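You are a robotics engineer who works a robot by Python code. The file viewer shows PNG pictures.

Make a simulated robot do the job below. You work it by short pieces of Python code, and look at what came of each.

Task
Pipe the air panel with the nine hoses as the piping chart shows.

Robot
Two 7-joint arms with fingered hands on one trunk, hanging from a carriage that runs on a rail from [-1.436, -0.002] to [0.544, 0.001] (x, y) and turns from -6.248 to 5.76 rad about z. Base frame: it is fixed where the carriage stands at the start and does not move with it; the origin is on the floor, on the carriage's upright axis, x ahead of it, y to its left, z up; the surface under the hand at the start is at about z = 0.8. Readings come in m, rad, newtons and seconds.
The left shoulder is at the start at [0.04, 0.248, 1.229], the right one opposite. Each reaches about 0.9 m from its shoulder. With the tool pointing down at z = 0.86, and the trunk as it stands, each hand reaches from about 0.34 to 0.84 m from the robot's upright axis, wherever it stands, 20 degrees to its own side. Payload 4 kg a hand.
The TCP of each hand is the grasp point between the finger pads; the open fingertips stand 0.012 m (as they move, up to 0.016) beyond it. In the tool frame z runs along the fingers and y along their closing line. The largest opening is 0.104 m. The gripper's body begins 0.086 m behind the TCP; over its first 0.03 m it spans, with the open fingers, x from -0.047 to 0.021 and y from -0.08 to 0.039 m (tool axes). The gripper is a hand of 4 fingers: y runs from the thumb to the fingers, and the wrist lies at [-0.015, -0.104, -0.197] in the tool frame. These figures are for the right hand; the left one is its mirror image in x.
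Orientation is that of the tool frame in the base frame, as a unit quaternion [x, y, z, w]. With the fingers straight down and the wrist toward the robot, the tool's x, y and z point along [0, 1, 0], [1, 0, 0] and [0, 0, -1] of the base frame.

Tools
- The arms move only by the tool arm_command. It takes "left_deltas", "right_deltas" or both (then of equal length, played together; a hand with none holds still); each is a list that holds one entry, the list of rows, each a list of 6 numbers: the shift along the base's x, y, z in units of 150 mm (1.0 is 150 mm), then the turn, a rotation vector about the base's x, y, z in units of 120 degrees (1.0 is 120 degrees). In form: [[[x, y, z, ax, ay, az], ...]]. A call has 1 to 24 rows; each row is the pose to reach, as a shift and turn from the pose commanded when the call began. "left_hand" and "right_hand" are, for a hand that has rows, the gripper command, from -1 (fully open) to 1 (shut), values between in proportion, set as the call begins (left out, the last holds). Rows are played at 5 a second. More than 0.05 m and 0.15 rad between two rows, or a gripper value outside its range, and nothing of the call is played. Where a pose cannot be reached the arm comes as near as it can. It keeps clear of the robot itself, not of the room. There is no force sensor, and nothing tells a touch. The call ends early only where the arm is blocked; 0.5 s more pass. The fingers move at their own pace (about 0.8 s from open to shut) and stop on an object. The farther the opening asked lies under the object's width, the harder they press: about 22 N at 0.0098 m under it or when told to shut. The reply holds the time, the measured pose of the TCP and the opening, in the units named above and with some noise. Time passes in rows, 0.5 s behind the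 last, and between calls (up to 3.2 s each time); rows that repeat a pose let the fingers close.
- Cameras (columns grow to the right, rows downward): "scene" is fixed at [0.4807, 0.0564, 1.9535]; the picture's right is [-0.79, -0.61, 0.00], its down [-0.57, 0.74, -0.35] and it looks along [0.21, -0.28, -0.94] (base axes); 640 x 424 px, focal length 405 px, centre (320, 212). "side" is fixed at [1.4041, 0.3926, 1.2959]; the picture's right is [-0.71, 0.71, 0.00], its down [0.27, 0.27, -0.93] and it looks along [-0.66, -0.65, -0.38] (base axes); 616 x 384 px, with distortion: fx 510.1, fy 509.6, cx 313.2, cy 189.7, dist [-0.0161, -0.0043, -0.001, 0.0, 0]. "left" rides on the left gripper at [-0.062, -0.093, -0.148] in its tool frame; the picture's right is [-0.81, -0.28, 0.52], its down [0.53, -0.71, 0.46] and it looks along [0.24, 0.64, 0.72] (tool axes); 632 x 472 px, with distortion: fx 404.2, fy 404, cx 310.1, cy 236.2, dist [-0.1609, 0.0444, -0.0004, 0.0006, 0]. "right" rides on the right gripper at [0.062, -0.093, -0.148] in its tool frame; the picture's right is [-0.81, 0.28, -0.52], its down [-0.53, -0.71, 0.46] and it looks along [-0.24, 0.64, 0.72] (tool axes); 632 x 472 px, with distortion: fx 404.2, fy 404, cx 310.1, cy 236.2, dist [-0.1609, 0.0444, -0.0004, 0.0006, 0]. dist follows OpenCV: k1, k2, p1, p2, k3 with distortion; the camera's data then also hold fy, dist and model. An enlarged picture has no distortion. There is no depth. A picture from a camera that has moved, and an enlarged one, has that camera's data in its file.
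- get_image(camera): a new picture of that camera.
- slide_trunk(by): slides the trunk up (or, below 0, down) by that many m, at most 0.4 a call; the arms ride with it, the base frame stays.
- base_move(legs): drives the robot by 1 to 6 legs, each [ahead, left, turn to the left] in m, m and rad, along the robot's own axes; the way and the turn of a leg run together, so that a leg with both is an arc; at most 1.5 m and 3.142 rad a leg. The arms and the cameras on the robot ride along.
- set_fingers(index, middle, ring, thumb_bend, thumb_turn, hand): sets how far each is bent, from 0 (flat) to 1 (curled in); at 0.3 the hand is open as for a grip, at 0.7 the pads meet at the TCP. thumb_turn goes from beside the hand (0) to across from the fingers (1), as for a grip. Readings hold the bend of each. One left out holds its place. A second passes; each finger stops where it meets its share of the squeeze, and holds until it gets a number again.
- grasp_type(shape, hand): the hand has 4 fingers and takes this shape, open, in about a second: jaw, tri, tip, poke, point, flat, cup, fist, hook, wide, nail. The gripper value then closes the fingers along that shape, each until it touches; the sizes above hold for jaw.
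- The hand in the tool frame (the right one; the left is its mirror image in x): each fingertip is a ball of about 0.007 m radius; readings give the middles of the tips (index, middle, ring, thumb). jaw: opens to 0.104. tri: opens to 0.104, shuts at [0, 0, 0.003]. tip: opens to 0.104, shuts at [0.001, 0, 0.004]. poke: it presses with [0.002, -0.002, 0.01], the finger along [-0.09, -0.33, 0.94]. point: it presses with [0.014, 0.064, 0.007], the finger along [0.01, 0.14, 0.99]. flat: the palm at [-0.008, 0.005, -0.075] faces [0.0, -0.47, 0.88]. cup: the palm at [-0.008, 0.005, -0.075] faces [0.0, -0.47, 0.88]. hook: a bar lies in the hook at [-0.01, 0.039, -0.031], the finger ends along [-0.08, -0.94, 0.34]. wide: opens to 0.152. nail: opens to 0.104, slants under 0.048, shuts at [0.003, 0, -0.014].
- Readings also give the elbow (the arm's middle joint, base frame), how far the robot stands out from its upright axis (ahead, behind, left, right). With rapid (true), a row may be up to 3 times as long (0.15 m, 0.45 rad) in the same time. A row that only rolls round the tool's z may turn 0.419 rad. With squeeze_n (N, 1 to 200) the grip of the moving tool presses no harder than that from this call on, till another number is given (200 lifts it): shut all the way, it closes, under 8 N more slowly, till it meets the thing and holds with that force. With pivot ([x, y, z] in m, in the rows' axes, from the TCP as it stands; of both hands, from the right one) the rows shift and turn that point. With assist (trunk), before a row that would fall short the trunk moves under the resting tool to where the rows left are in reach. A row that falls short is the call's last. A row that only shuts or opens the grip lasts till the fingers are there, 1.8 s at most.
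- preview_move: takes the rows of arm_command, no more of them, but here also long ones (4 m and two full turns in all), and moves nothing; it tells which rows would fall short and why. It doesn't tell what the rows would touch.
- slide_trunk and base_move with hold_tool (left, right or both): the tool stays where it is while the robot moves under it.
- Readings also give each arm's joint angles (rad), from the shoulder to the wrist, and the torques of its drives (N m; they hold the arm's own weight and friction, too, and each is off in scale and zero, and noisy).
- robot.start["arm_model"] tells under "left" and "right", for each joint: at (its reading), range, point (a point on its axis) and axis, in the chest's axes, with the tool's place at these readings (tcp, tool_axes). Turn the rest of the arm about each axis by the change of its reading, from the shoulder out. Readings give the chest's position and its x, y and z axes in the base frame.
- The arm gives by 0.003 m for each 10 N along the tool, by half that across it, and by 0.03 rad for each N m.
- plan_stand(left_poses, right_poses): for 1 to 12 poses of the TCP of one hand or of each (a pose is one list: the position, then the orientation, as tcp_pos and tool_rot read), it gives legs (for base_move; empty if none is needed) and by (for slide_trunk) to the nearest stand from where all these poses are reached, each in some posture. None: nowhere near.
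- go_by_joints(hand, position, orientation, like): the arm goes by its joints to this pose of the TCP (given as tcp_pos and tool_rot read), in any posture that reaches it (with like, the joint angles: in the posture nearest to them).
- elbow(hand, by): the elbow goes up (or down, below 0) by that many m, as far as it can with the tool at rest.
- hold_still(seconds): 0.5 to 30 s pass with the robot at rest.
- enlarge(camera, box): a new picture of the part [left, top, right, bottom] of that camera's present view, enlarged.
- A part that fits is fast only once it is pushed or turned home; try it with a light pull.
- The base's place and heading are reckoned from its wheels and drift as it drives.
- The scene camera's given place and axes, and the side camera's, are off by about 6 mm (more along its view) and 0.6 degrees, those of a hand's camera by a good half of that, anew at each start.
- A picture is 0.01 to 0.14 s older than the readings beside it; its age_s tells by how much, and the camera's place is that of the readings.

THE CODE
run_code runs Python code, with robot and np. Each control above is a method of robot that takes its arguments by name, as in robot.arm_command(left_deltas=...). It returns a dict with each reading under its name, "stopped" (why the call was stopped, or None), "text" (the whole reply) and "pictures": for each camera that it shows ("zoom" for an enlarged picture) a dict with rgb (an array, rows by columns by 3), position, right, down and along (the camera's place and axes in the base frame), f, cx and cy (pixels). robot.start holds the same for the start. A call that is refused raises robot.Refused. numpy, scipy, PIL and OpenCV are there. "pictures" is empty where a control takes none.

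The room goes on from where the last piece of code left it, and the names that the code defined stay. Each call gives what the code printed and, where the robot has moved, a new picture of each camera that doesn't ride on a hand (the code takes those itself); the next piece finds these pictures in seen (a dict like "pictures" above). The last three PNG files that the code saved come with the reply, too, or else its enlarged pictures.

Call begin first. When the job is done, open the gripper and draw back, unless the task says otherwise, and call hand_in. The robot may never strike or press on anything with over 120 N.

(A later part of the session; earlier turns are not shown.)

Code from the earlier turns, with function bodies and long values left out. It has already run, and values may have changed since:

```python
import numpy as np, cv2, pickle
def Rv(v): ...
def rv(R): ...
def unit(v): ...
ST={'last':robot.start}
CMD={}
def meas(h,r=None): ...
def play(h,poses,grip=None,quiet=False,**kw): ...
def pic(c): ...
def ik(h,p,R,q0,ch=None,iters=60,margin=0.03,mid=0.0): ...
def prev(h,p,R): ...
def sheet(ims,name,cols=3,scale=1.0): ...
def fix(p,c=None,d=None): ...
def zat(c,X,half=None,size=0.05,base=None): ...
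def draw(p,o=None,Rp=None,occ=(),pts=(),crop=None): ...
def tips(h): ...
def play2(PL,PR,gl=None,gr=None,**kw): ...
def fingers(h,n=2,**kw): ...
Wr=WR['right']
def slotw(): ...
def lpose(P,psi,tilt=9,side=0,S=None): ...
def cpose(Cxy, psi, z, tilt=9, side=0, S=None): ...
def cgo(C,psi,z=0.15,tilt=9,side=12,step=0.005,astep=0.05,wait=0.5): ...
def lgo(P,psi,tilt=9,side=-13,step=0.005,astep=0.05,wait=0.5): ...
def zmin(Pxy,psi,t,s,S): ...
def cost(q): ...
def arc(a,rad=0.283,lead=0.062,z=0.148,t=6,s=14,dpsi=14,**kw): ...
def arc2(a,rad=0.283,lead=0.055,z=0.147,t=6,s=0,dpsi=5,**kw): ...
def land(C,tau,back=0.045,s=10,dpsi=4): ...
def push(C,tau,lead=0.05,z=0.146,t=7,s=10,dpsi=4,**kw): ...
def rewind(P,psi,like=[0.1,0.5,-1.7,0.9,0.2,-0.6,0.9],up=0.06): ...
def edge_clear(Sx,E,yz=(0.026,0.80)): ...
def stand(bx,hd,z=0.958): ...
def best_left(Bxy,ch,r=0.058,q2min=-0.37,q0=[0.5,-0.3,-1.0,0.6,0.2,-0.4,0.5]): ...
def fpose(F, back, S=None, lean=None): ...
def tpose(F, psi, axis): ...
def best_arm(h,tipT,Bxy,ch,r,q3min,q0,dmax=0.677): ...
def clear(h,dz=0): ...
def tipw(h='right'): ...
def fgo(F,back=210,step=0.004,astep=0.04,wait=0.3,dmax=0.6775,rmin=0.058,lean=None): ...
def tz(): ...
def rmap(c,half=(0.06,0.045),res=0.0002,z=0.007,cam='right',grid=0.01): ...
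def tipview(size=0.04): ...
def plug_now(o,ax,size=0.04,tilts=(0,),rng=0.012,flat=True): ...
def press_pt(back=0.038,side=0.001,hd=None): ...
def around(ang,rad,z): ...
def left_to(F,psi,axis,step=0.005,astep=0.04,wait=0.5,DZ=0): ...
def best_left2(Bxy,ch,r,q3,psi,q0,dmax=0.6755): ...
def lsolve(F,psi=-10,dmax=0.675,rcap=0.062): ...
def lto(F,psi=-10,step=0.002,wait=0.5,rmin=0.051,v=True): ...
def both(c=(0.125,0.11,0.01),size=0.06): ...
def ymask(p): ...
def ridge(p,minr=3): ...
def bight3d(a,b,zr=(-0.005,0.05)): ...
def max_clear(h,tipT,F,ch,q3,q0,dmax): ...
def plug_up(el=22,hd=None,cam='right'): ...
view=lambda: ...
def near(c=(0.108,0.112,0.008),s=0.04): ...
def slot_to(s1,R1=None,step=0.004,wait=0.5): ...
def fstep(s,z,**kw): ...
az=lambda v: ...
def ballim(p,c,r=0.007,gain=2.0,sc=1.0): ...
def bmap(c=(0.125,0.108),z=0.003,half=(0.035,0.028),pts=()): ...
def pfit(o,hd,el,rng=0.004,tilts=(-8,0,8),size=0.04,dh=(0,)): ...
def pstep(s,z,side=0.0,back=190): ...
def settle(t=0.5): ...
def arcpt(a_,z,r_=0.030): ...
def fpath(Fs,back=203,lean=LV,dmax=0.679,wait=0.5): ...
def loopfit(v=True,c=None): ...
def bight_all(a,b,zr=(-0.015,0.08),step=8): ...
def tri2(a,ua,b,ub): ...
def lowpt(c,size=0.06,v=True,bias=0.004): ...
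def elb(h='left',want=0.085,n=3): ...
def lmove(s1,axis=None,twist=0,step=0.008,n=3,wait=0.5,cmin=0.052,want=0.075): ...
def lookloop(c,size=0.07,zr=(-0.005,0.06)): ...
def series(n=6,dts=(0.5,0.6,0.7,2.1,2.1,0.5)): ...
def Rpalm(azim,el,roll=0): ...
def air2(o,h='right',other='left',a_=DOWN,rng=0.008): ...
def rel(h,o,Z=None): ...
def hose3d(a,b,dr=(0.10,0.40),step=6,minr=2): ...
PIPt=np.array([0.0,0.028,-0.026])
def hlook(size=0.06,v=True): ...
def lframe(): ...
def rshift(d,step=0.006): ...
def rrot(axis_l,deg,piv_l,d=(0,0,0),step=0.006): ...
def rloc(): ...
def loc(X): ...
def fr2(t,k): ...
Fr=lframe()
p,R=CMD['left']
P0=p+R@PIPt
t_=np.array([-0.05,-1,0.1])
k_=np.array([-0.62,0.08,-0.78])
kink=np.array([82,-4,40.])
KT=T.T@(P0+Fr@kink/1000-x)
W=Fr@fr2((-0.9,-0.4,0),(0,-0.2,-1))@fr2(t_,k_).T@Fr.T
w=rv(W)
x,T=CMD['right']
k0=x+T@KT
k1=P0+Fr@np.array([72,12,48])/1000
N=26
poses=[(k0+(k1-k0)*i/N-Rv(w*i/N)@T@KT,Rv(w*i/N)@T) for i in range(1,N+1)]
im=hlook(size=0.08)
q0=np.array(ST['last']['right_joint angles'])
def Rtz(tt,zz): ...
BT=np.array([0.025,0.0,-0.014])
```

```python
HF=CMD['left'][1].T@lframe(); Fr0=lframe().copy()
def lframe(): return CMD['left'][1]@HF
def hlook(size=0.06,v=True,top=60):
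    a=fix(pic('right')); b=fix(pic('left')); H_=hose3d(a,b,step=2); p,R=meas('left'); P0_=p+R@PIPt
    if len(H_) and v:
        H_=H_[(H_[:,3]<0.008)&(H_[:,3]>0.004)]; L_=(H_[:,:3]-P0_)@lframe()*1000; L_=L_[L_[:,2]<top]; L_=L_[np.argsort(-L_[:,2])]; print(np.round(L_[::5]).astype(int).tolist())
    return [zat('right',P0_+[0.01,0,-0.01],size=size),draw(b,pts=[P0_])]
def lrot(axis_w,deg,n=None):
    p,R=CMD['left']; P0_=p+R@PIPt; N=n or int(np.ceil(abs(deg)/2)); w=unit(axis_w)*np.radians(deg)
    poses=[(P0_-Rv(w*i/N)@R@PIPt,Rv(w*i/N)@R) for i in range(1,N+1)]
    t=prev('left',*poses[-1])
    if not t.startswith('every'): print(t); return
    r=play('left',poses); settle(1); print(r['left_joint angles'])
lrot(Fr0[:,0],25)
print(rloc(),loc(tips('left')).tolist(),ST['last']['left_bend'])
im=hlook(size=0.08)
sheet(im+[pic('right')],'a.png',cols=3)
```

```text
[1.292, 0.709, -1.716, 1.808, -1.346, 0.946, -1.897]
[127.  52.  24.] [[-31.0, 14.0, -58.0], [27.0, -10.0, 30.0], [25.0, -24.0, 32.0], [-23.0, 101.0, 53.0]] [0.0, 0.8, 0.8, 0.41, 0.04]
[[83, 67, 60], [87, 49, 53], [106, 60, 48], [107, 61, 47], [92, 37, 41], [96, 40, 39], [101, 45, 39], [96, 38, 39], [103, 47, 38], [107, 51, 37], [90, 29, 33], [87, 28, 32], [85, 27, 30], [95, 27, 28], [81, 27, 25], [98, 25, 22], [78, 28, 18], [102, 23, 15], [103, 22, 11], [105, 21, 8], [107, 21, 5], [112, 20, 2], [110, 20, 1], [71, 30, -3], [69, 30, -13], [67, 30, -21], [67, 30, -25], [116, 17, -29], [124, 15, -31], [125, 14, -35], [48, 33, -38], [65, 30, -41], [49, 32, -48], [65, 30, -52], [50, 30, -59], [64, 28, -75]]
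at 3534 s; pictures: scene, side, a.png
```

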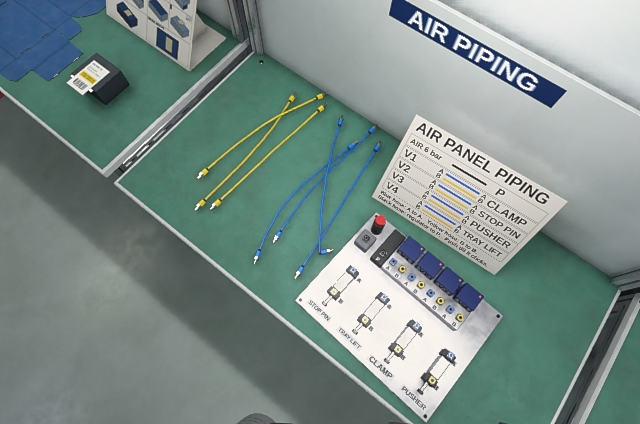

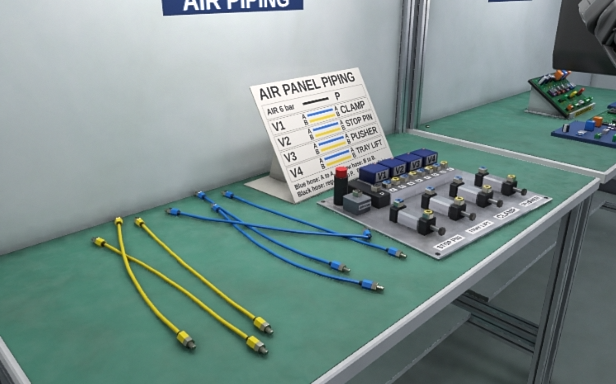

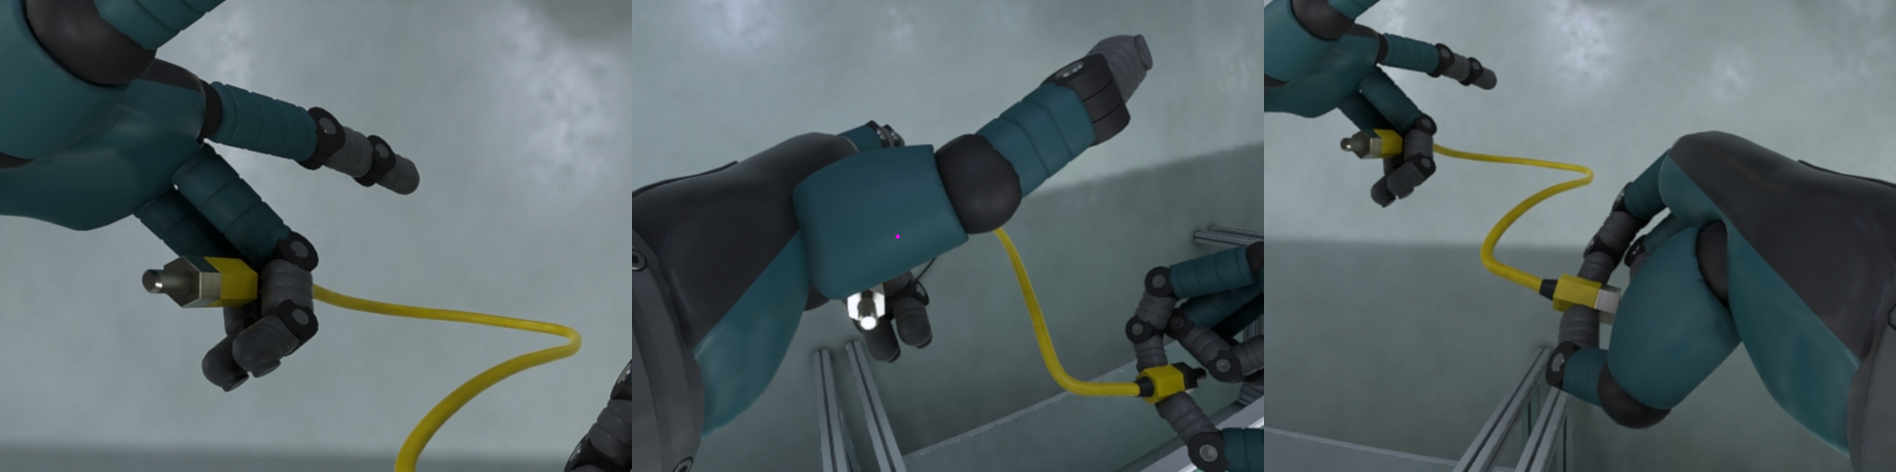

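```python
rshift((-40,-18,0))
print(rloc(),ST['last']['right_joint angles'])
im=hlook(size=0.07)
sheet(im+[pic('right')],'a.png',cols=3)
```

```text
[87. 34. 24.] [0.939, 0.874, -1.293, 2.217, -1.946, 1.258, -1.248]
[[49, 37, 58], [67, 43, 51], [50, 26, 50], [53, 19, 42], [62, 27, 39], [63, 27, 39], [56, 18, 38], [68, 32, 37], [60, 22, 37], [52, 12, 35], [51, 10, 33], [70, 25, 31], [47, 8, 30], [46, 8, 28], [44, 8, 25], [42, 8, 21], [40, 9, 17], [61, 2, 14], [62, 1, 11], [64, -1, 7], [66, -2, 3], [88, 8, -1], [71, -6, -5], [33, 12, -8], [71, -8, -13], [31, 14, -22], [88, -19, -43], [86, -19, -49], [90, -22, -63], [97, -26, -74]]
at 3541 s; pictures: scene, side, a.png
```

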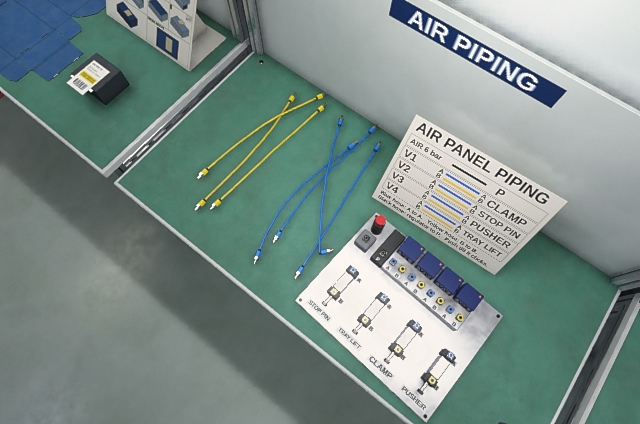

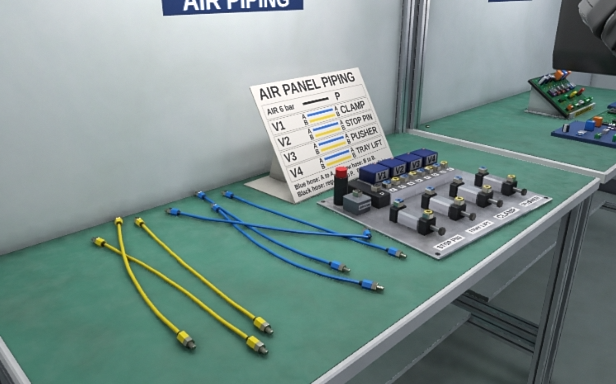

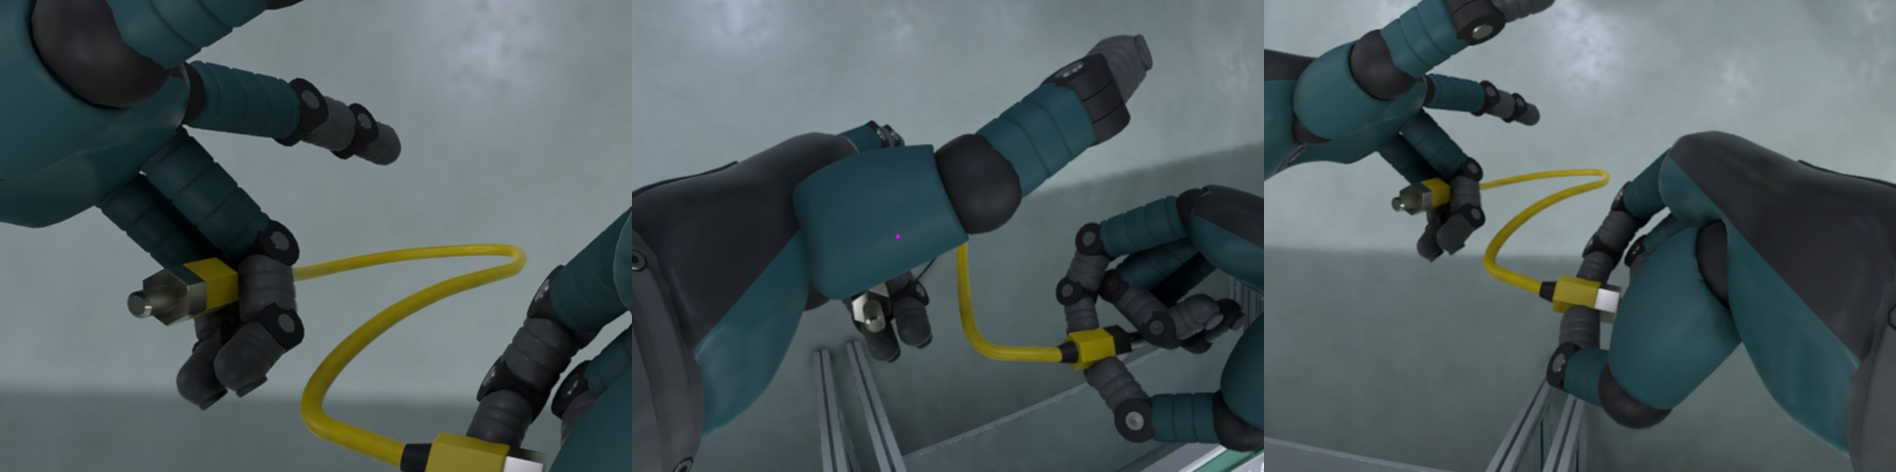

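```python
lrot(lframe()[:,0],15)
print(rloc())
rshift((-20,0,15))
print(rloc(),ST['last']['right_joint angles'])
im=hlook(size=0.07)
sheet(im+[pic('right')],'a.png',cols=3)
```

```text
[1.141, 0.81, -1.63, 1.838, -1.271, 0.759, -2.171]
[87. 40. 14.]
[67. 40. 29.] [0.972, 0.806, -1.283, 2.169, -1.929, 1.292, -1.234]
[[41, 54, 60], [44, 53, 56], [35, 40, 55], [38, 40, 53], [41, 43, 53], [40, 39, 51], [42, 40, 50], [43, 38, 49], [47, 42, 47], [31, 22, 45], [11, 22, 42], [58, 51, 41], [59, 50, 40], [13, 21, 38], [24, 15, 32], [60, 57, 27], [60, 33, 25], [61, 52, 23], [20, 16, 22], [61, 32, 20], [18, 16, 17], [18, 16, 14], [17, 16, 10], [64, 15, 5], [68, 6, -7]]
at 3549 s; pictures: scene, side, a.png
```

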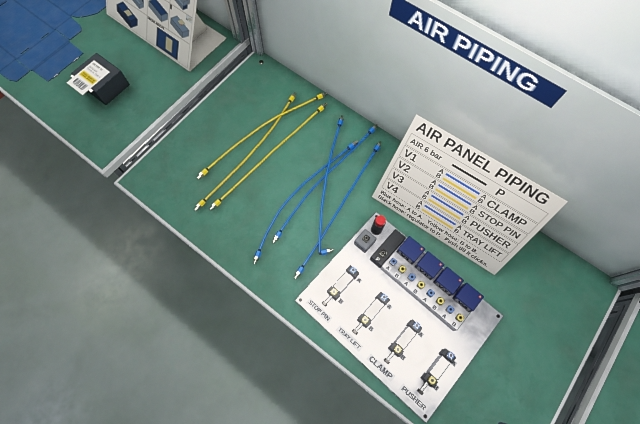

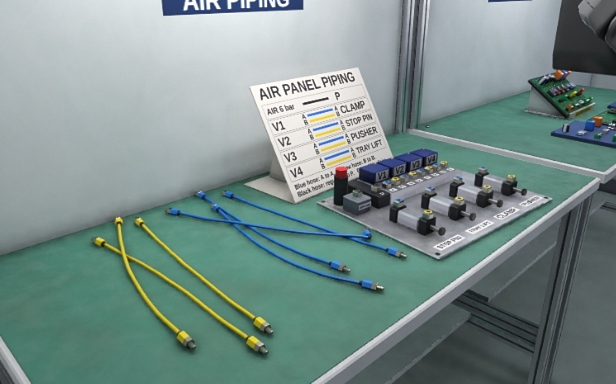

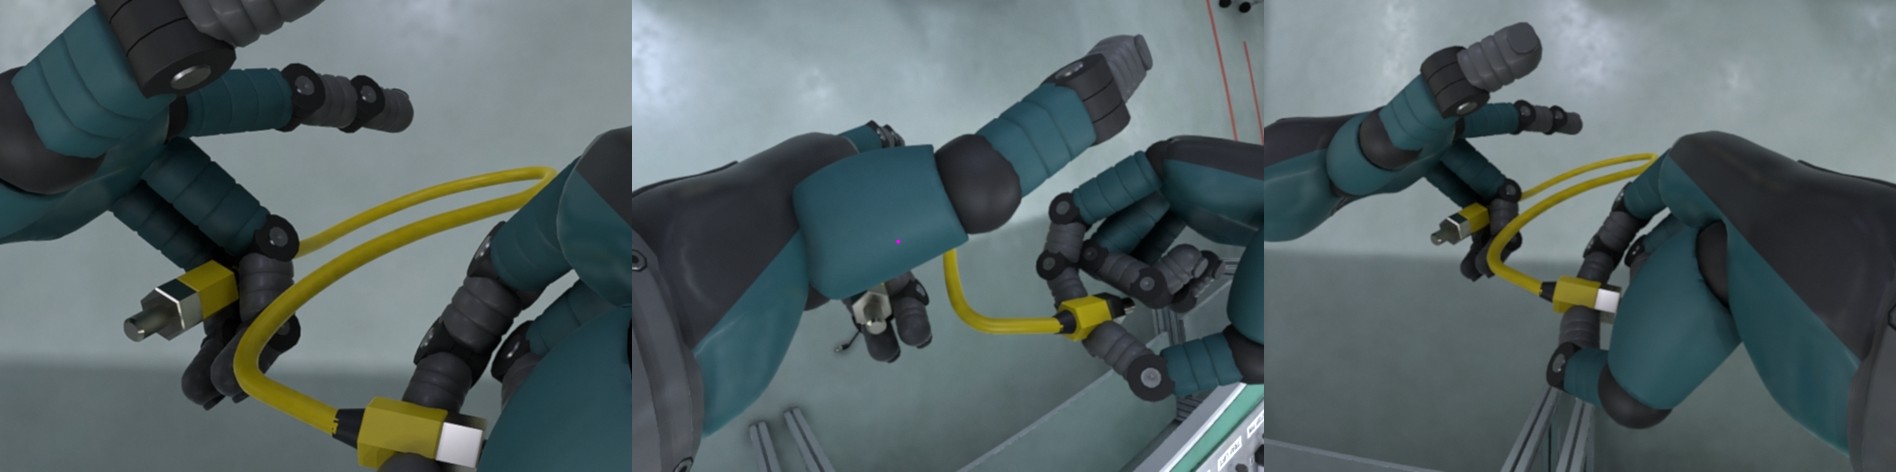

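```python
rshift((-5,-13,0),step=0.004)
print(rloc(),ST['last']['right_joint angles'])
im=hlook(size=0.07); ims=im[:]
for b_ in (0.15,0.3):
    fingers('left',1,index=b_); print(ST['last']['left_bend'],loc(tips('left'))[0]); ims+=hlook(size=0.07,v=False)
sheet([ims[0],ims[2],ims[4],ims[1],ims[3],ims[5]],'a.png',cols=3)
```

```text
[62. 27. 29.] [0.967, 0.768, -1.299, 2.145, -1.957, 1.288, -1.22]
[[36, 44, 59], [40, 43, 56], [43, 42, 53], [46, 40, 51], [32, 15, 45], [35, 17, 44], [31, 12, 44], [39, 20, 43], [52, 39, 42], [54, 37, 41], [54, 37, 41], [26, 5, 40], [4, 13, 39], [24, 3, 38], [44, 18, 37], [9, 8, 36], [8, 9, 35], [7, 9, 33], [54, 44, 30], [19, 2, 29], [18, 2, 27], [55, 19, 25], [16, 2, 22], [15, 3, 17], [58, 0, 7], [59, -6, 0], [60, -11, -5], [61, -15, -9], [65, -24, -23]]
[0.14, 0.8, 0.8, 0.41, 0.04] [-11.   9. -55.]
[0.29, 0.8, 0.8, 0.41, 0.04] [  8.   5. -42.]
at 3557 s; pictures: scene, side, a.png
```

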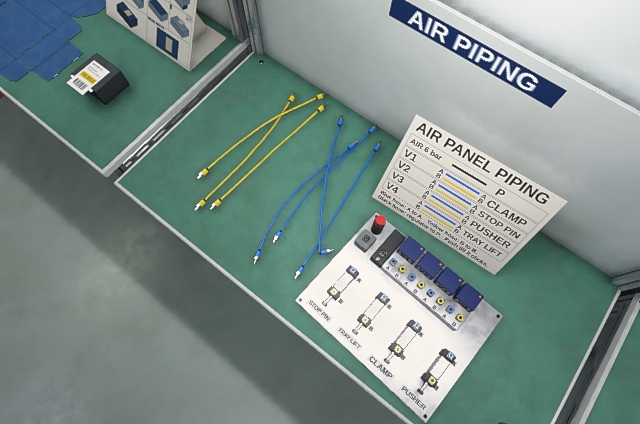

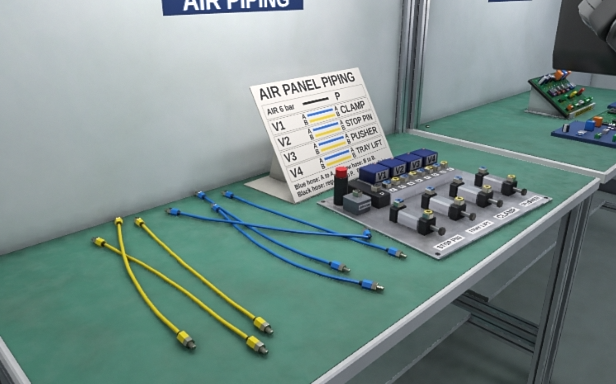

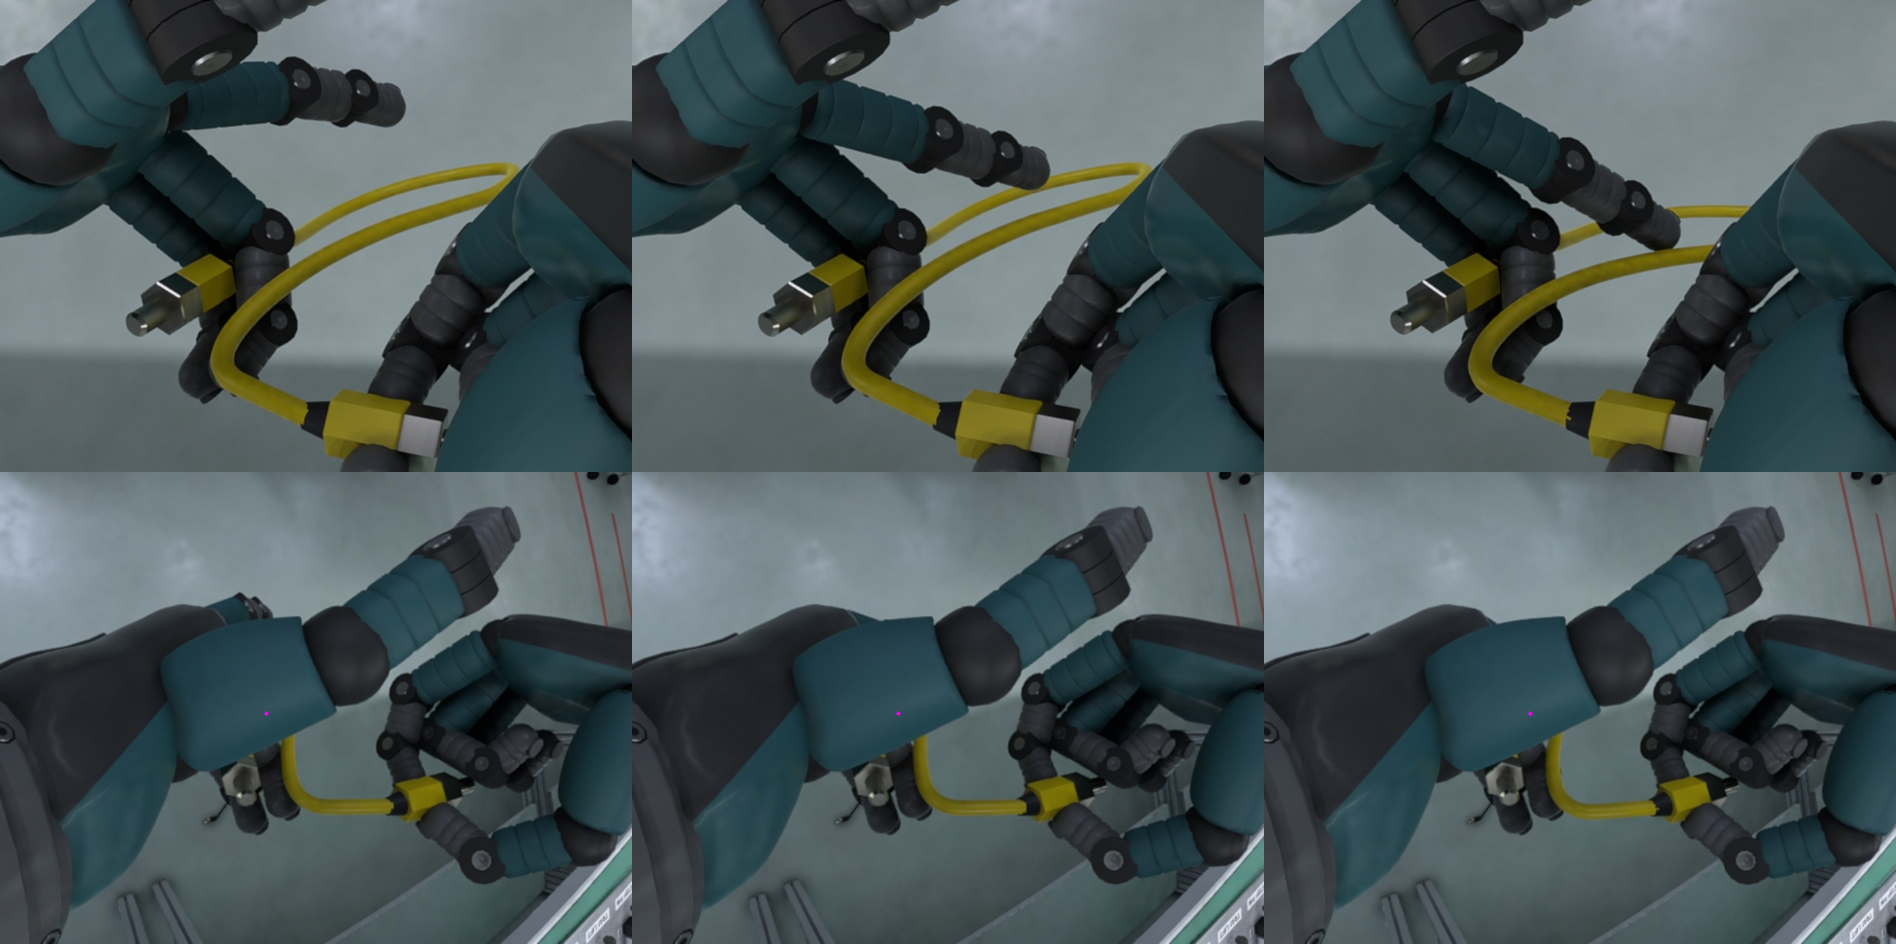

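```python
fingers('left',2,index=0.0)
rshift((10,14,0)); rshift((0,0,-54)); ims=hlook(size=0.07)
rshift((-22,-30,0),step=0.004)
print(rloc(),ST['last']['right_joint angles'],loc(tips('right')).tolist())
ims+=hlook(size=0.07)
sheet([ims[0],ims[2],ims[1],ims[3]],'a.png',cols=2)
```

```text
[[21, 59, 53], [21, 59, 50], [41, 57, 15], [52, 55, 3], [53, 55, 1], [48, 43, 0], [56, 53, -1], [55, 55, -1], [51, 42, -4], [53, 42, -6], [35, 17, -9], [33, 15, -12], [64, 52, -13], [31, 14, -14], [30, 14, -16], [72, 50, -25], [64, 39, -26], [66, 39, -30], [67, 35, -33], [69, 38, -35], [68, 29, -39], [70, 33, -42], [71, 24, -47], [61, 8, -51], [72, 18, -56], [74, 8, -64]]
[ 50.  11. -25.] [0.902, 0.777, -1.328, 2.026, -1.993, 1.194, -1.335] [[40.0, 22.0, -32.0], [48.0, 71.0, -28.0], [62.0, 79.0, -36.0], [50.0, 28.0, -12.0]]
[[7, 38, 44], [13, 35, 38], [11, 36, 37], [21, 30, 10], [25, 29, 6], [27, 29, 2], [29, 28, -1], [38, 31, -7], [24, 7, -8], [26, 8, -9], [30, 11, -11], [29, 10, -12], [38, 23, -13], [46, 19, -27], [38, 6, -31], [43, 21, -34], [45, 2, -44], [46, -3, -51], [37, -73, -69], [53, -96, -106], [53, -99, -114], [55, -104, -122], [59, -111, -131], [63, -111, -139]]
at 3569 s; pictures: scene, side, a.png
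```

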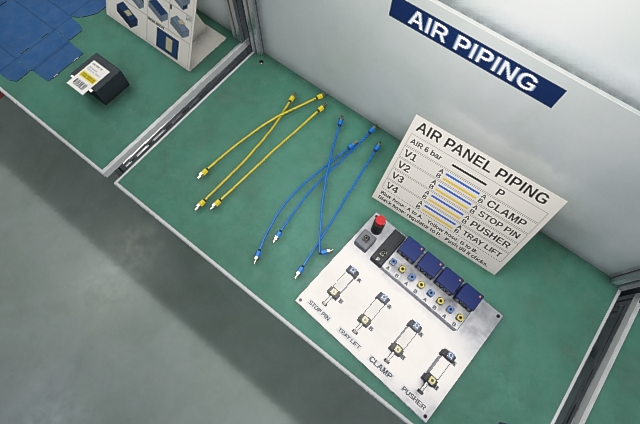

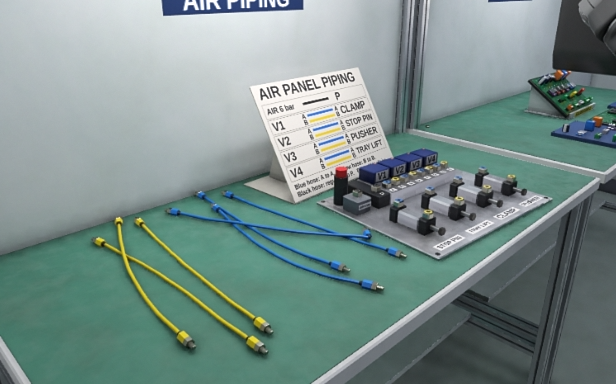

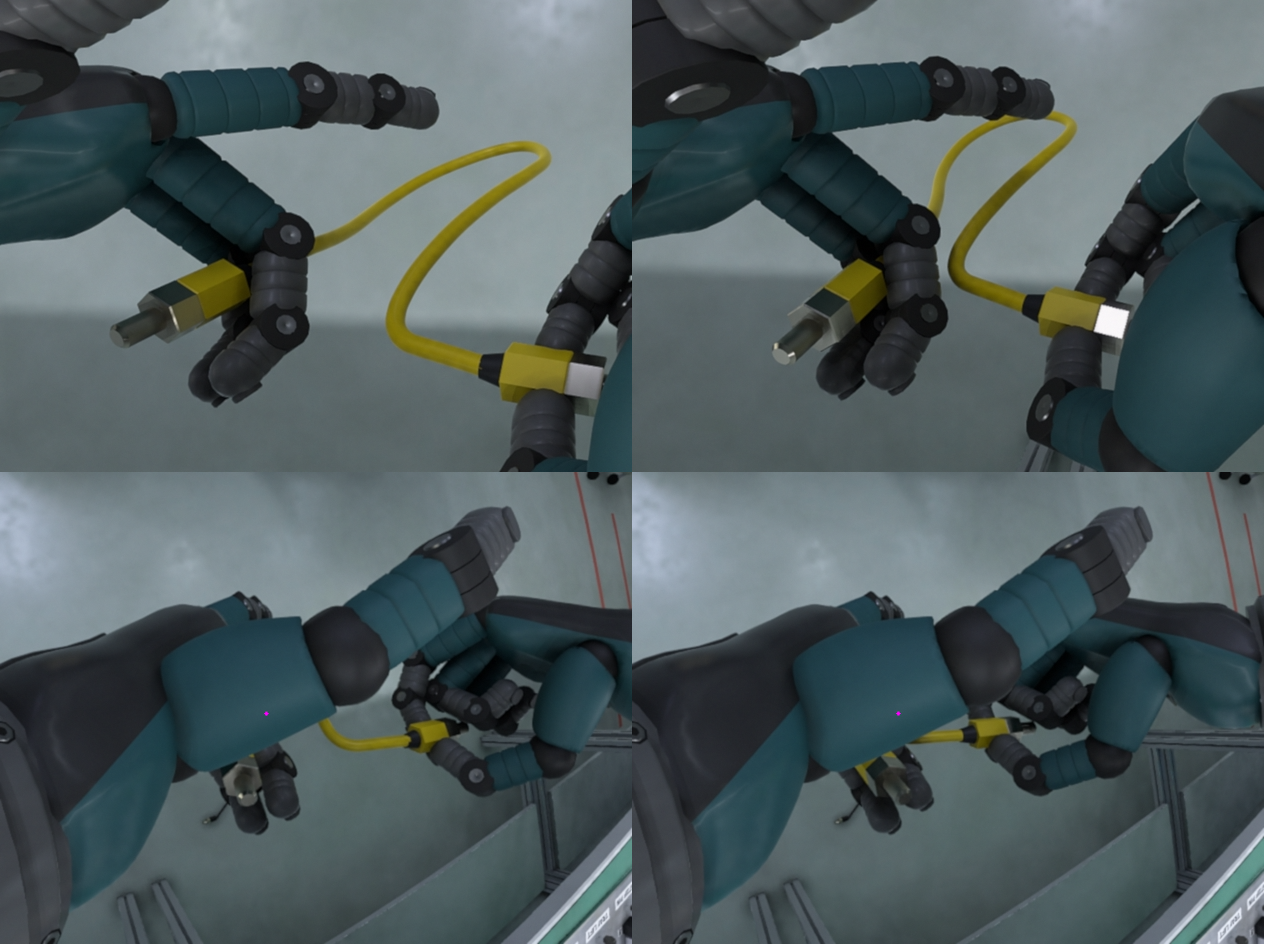

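```python
ims=[]
for b_ in (0.15,0.3,0.42):
    fingers('left',1,index=b_); print(ST['last']['left_bend'],loc(tips('left'))[0]); ims+=hlook(size=0.06,v=False)
sheet([ims[0],ims[2],ims[4],ims[1],ims[3],ims[5]],'a.png',cols=3)
```

```text
[0.14, 0.78, 0.79, 0.41, 0.04] [-11.   8. -54.]
[0.3, 0.83, 0.81, 0.41, 0.04] [  9.   6. -41.]
[0.36, 0.78, 0.78, 0.41, 0.04] [ 15.   6. -35.]
at 3577 s; pictures: scene, side, a.png
```

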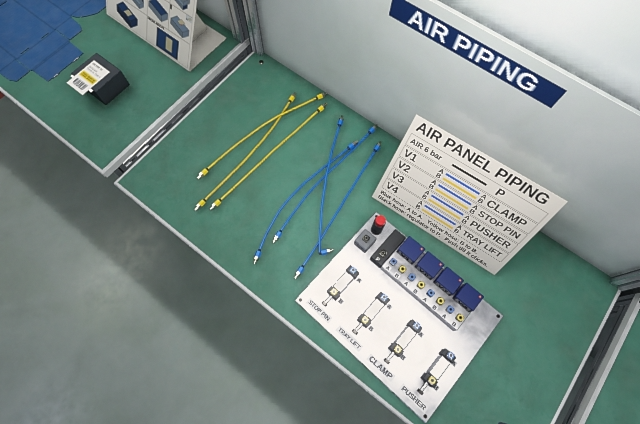

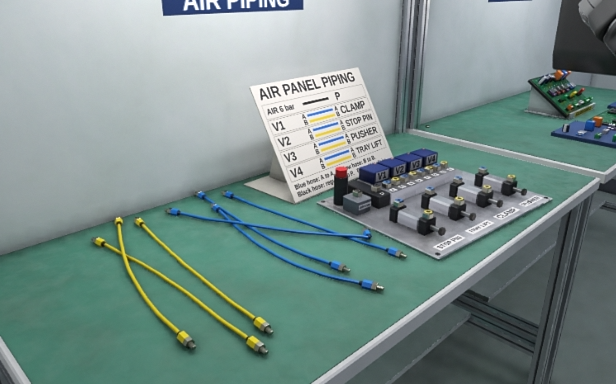

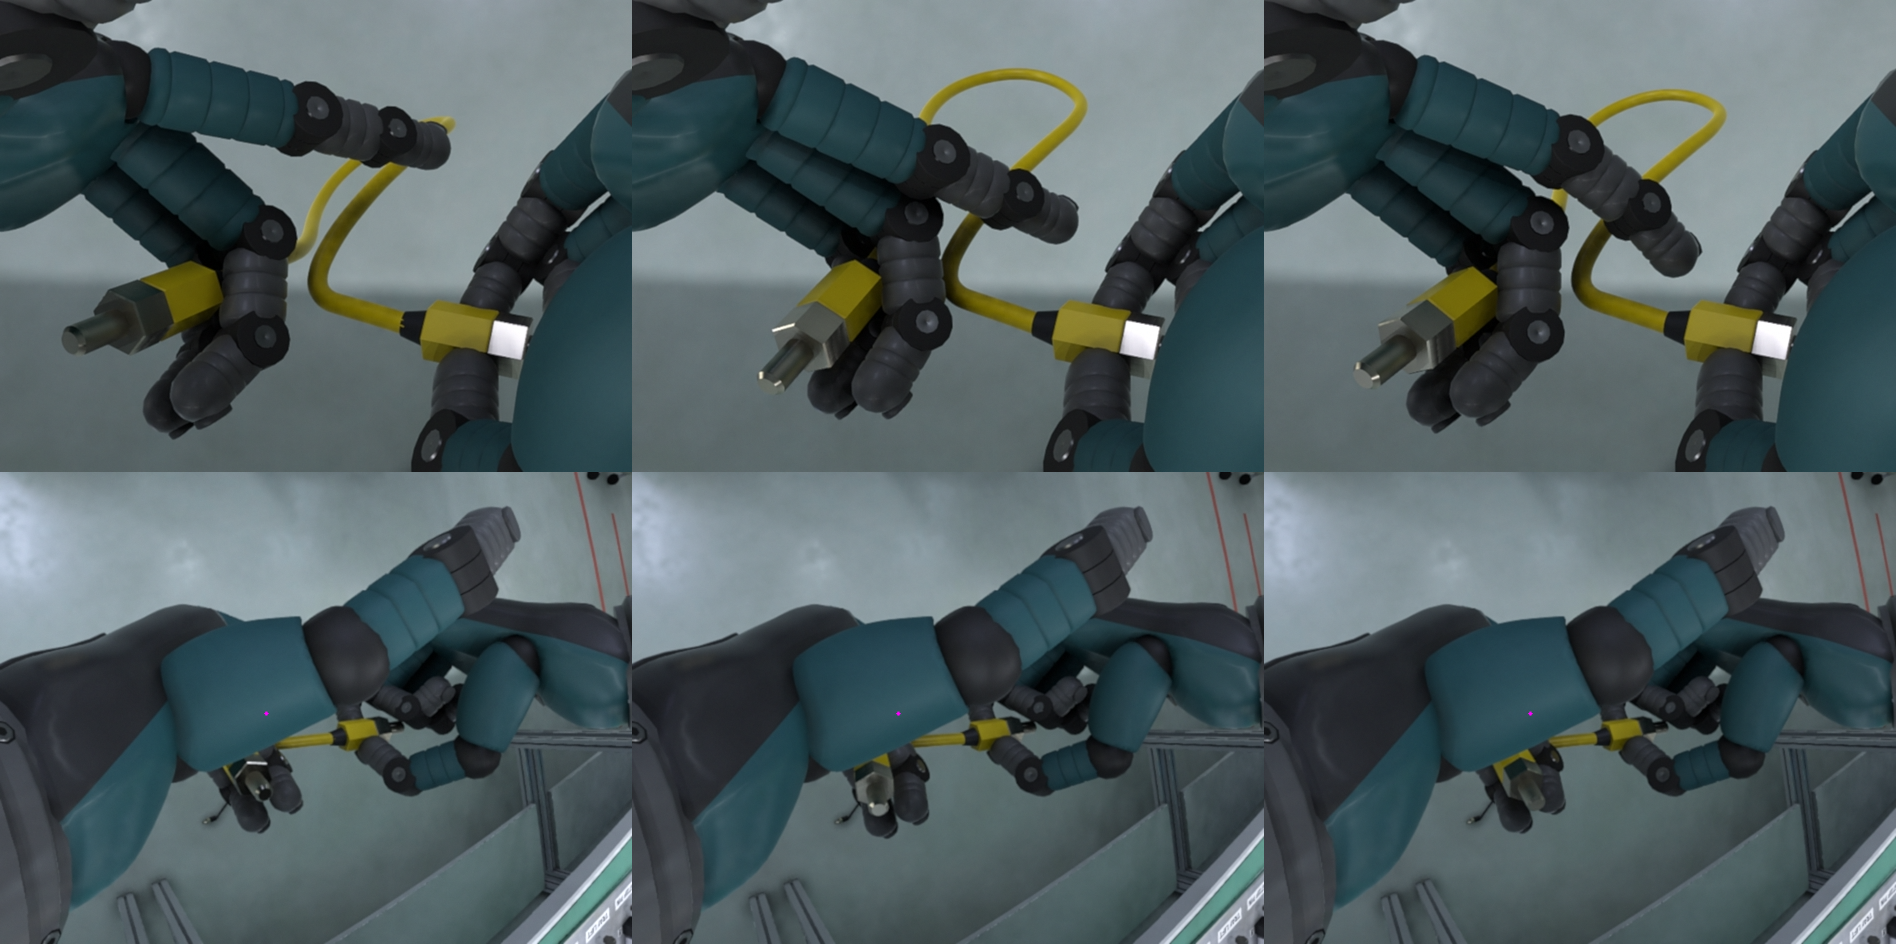

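```python
ims=[]
rshift((-4,14,4),step=0.005); rshift((0,6,18),step=0.005)
fingers('left',1,index=0.52); print(ST['last']['left_bend'],loc(tips('left'))[0]); ims+=hlook(size=0.06,v=False)
rshift((-4,0,18),step=0.005)
fingers('left',1,index=0.64); print(ST['last']['left_bend'],loc(tips('left'))[0]); ims+=hlook(size=0.06,v=False)
print(rloc())
sheet([ims[0],ims[2],ims[1],ims[3]],'a.png',cols=2)
```

```text
[0.52, 0.8, 0.81, 0.41, 0.04] [ 24.   6. -17.]
[0.61, 0.8, 0.8, 0.41, 0.04] [31.  6. -6.]
[42. 31. 15.]
at 3590 s; pictures: scene, side, a.png
```

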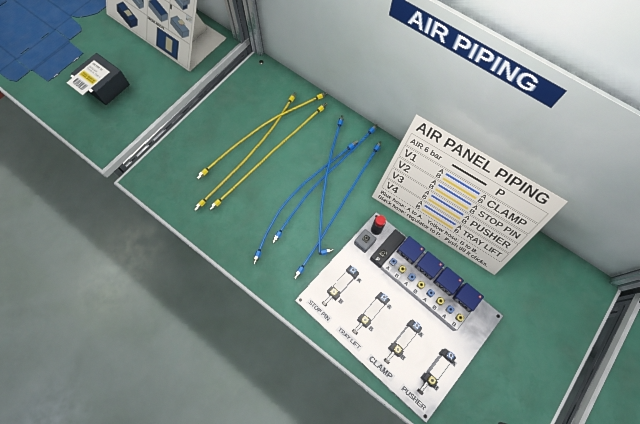

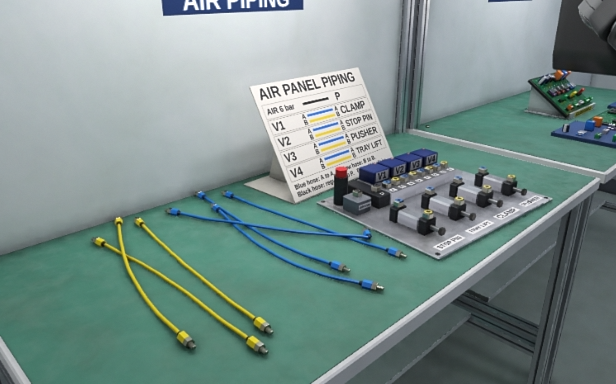

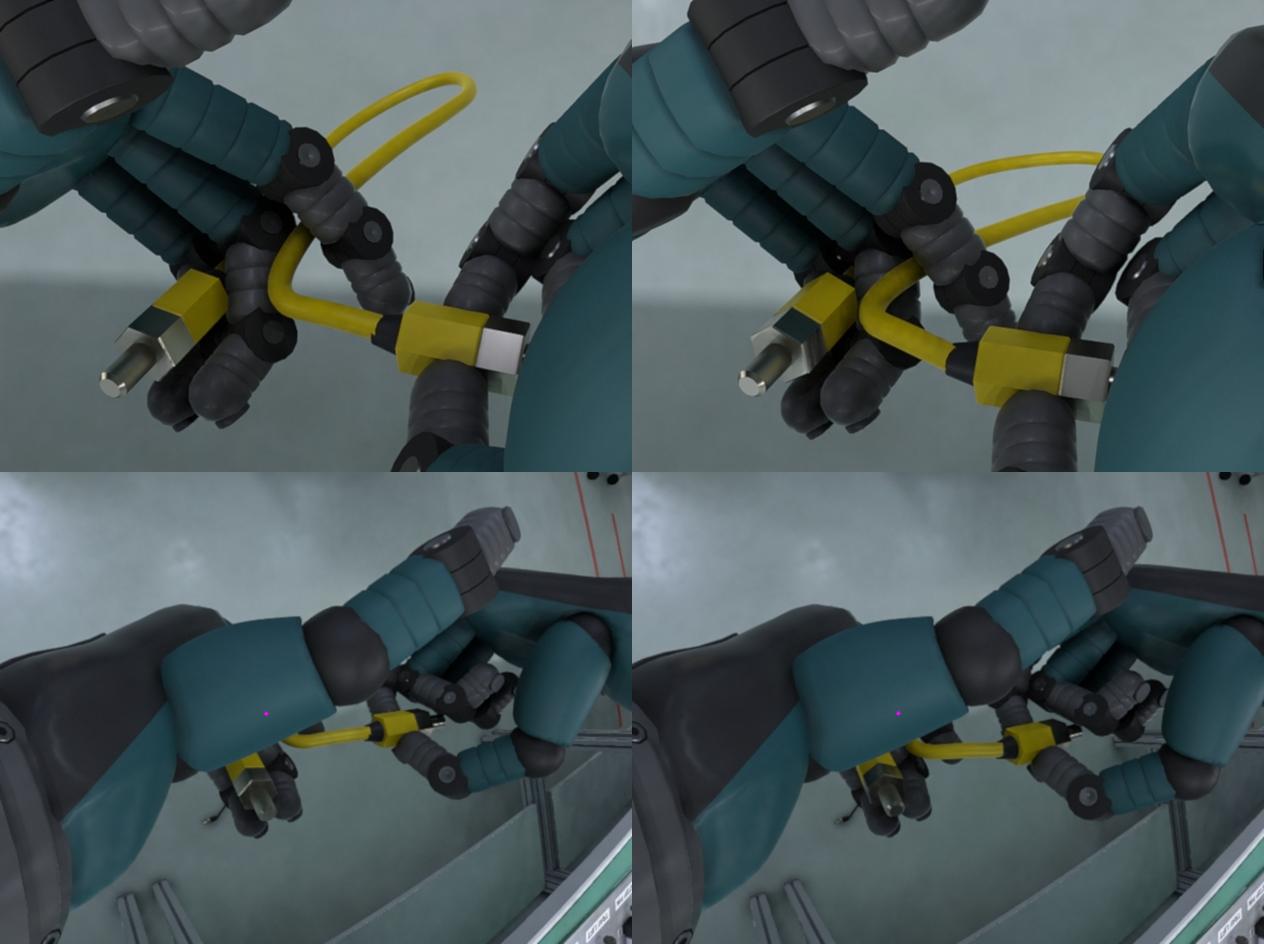

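```python
ims=[]
rshift((-2,-2,5),step=0.005)
for b_ in (0.7,0.78):
    fingers('left',1,index=b_); print(ST['last']['left_bend'],loc(tips('left'))[0]); ims+=hlook(size=0.06,v=False)
for i in range(3): print(settle(0.5)['left_bend'])
sheet([ims[0],ims[2],ims[1],ims[3]],'a.png',cols=2)
```

```text
[0.64, 0.8, 0.8, 0.41, 0.04] [34.  8. -0.]
[0.73, 0.8, 0.8, 0.41, 0.04] [37.  6. 13.]
[0.77, 0.8, 0.8, 0.41, 0.04]
[0.78, 0.8, 0.8, 0.41, 0.04]
[0.78, 0.8, 0.8, 0.41, 0.04]
at 3597 s; pictures: scene, side, a.png
```

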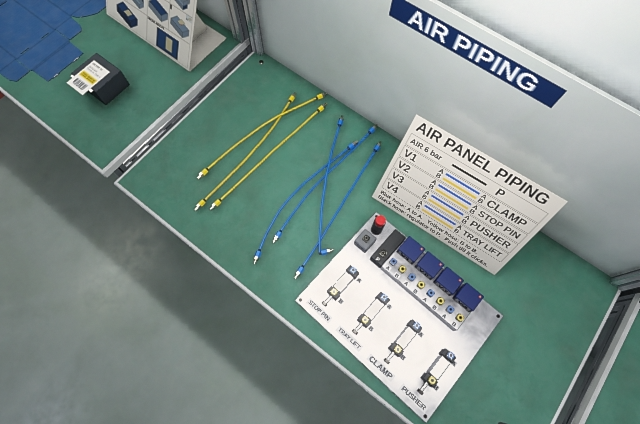

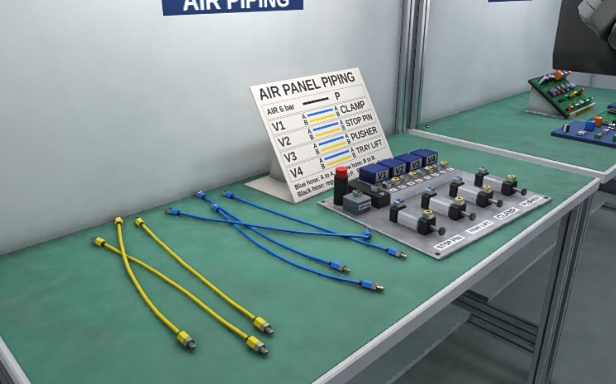

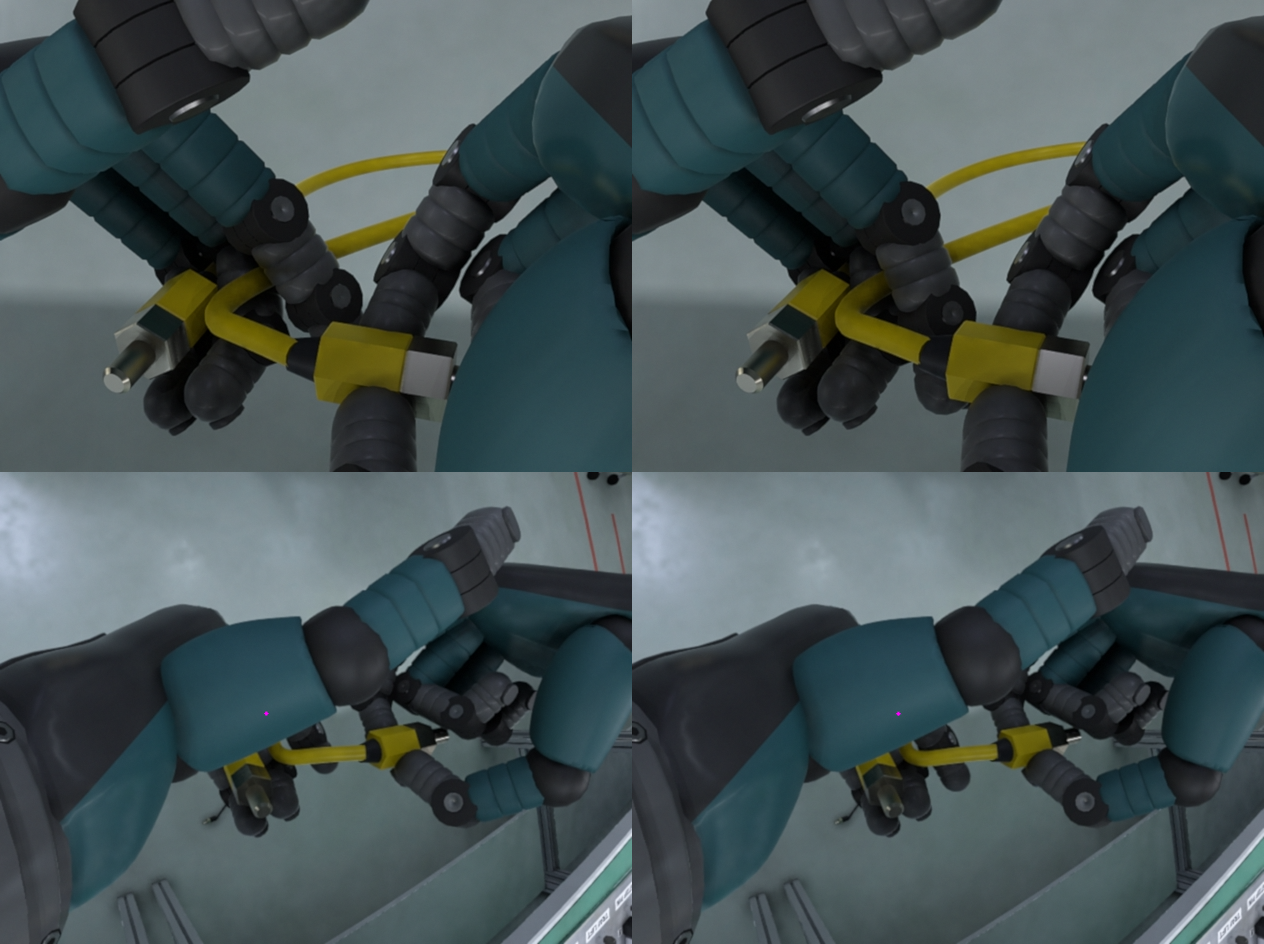

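```python
p,R=CMD['left']; P0=p+R@PIPt; x,T=CMD['right']; ax_=lframe()[:,0]
BT=np.array([0.003,0,-0.014])+np.array([0.89,0,0.45])*0.018
b0=x+T@BT; print(loc(b0))
PLs=[];PRs=[];N=20
for i in range(1,N+1):
    Wl=Rv(ax_*np.radians(-40*i/N)); PLs.append((P0-Wl@R@PIPt,Wl@R)); PRs.append((P0+Wl@(b0-P0)-T@BT,T))
print(prev('left',*PLs[-1])[:40],prev('right',*PRs[-1])[:40])
qn=np.array(ST['last']['right_joint angles'])
for aa in (0,20,40,60):
  for tilt in (0,25):
    hz=np.array([-np.cos(np.radians(aa)),-np.sin(np.radians(aa)),0]); tl=np.array([0,0,-1.])*np.cos(np.radians(tilt))+hz*np.sin(np.radians(tilt))
    s_=unit(hz-tl*(tl@hz)); Z_=0.45*tl+0.89*s_; X_=0.89*tl-0.45*s_; T1=Fr0@np.c_[unit(X_),np.cross(unit(Z_),unit(X_)),unit(Z_)]
    x1=P0+Fr0@(np.array([0.008,0.003,0.0])-tl*0.05)-T1@BT; q,e=ik('right',x1,T1,qn)
    print(aa,tilt,'ang',np.round(np.degrees(np.linalg.norm(rv(T1@T.T)))),'wrist',np.round((x1+T1@Wr-P0)@Fr0*1000),np.round(q,2),np.round(e,3))
```

```text
[23. 32. 31.]
every row is in reach
left fingertips at every row is in reach
right fingertips a
0 0 ang 178.0 wrist [163. 107. 167.] [ 1.79  0.67 -2.16  2.23 -2.83  0.36 -2.97] 0.068
0 25 ang 169.0 wrist [219. 107.  85.] [ 0.11  0.83 -0.94  2.21 -0.67 -0.01 -0.34] 0.0
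20 0 ang 168.0 wrist [118. 154. 167.] [ 0.71  0.86 -1.18  2.09 -1.45  0.5   1.07] 0.0
20 25 ang 158.0 wrist [171. 173.  85.] [ 0.31  0.9  -0.97  2.06 -0.65  0.44 -0.19] 0.0
40 0 ang 154.0 wrist [ 60. 183. 167.] [ 0.72  0.75 -1.08  1.88 -1.1   0.93  0.64] 0.0
40 25 ang 147.0 wrist [103. 219.  85.] [ 0.51  0.83 -1.02  1.83 -0.64  0.91 -0.13] 0.0
60 0 ang 141.0 wrist [ -5. 190. 167.] [ 0.83  0.6  -1.1   1.63 -0.98  1.32  0.43] 0.0
60 25 ang 136.0 wrist [ 23. 238.  85.] [ 0.71  0.67 -1.1   1.53 -0.63  1.36 -0.13] 0.0
at 3600 s; pictures: scene, side
```

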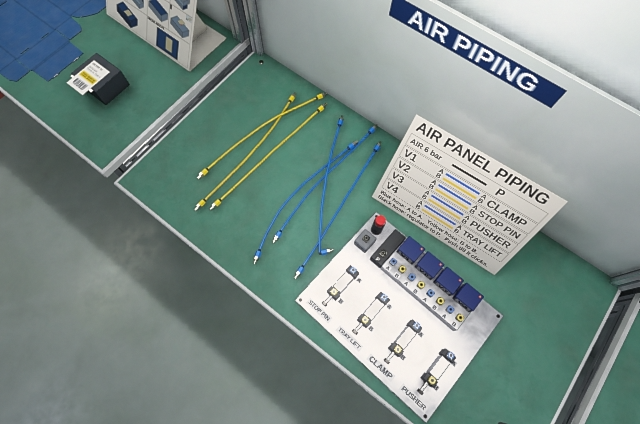

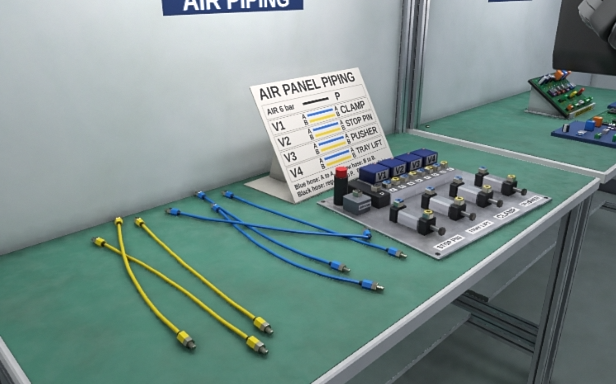

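```python
r=play2(PLs,PRs); settle(1); print(ST['last']['left_bend'],ST['last']['left_joint angles'],rloc())
ims=hlook(size=0.07,v=False)
```

```text
[0.78, 0.79, 0.8, 0.41, 0.04] [1.443, 0.459, -1.812, 1.62, -1.274, 1.292, -1.656] [40. 36. 21.]
at 3609 s; pictures: scene, side, 5008_zoom.png
```

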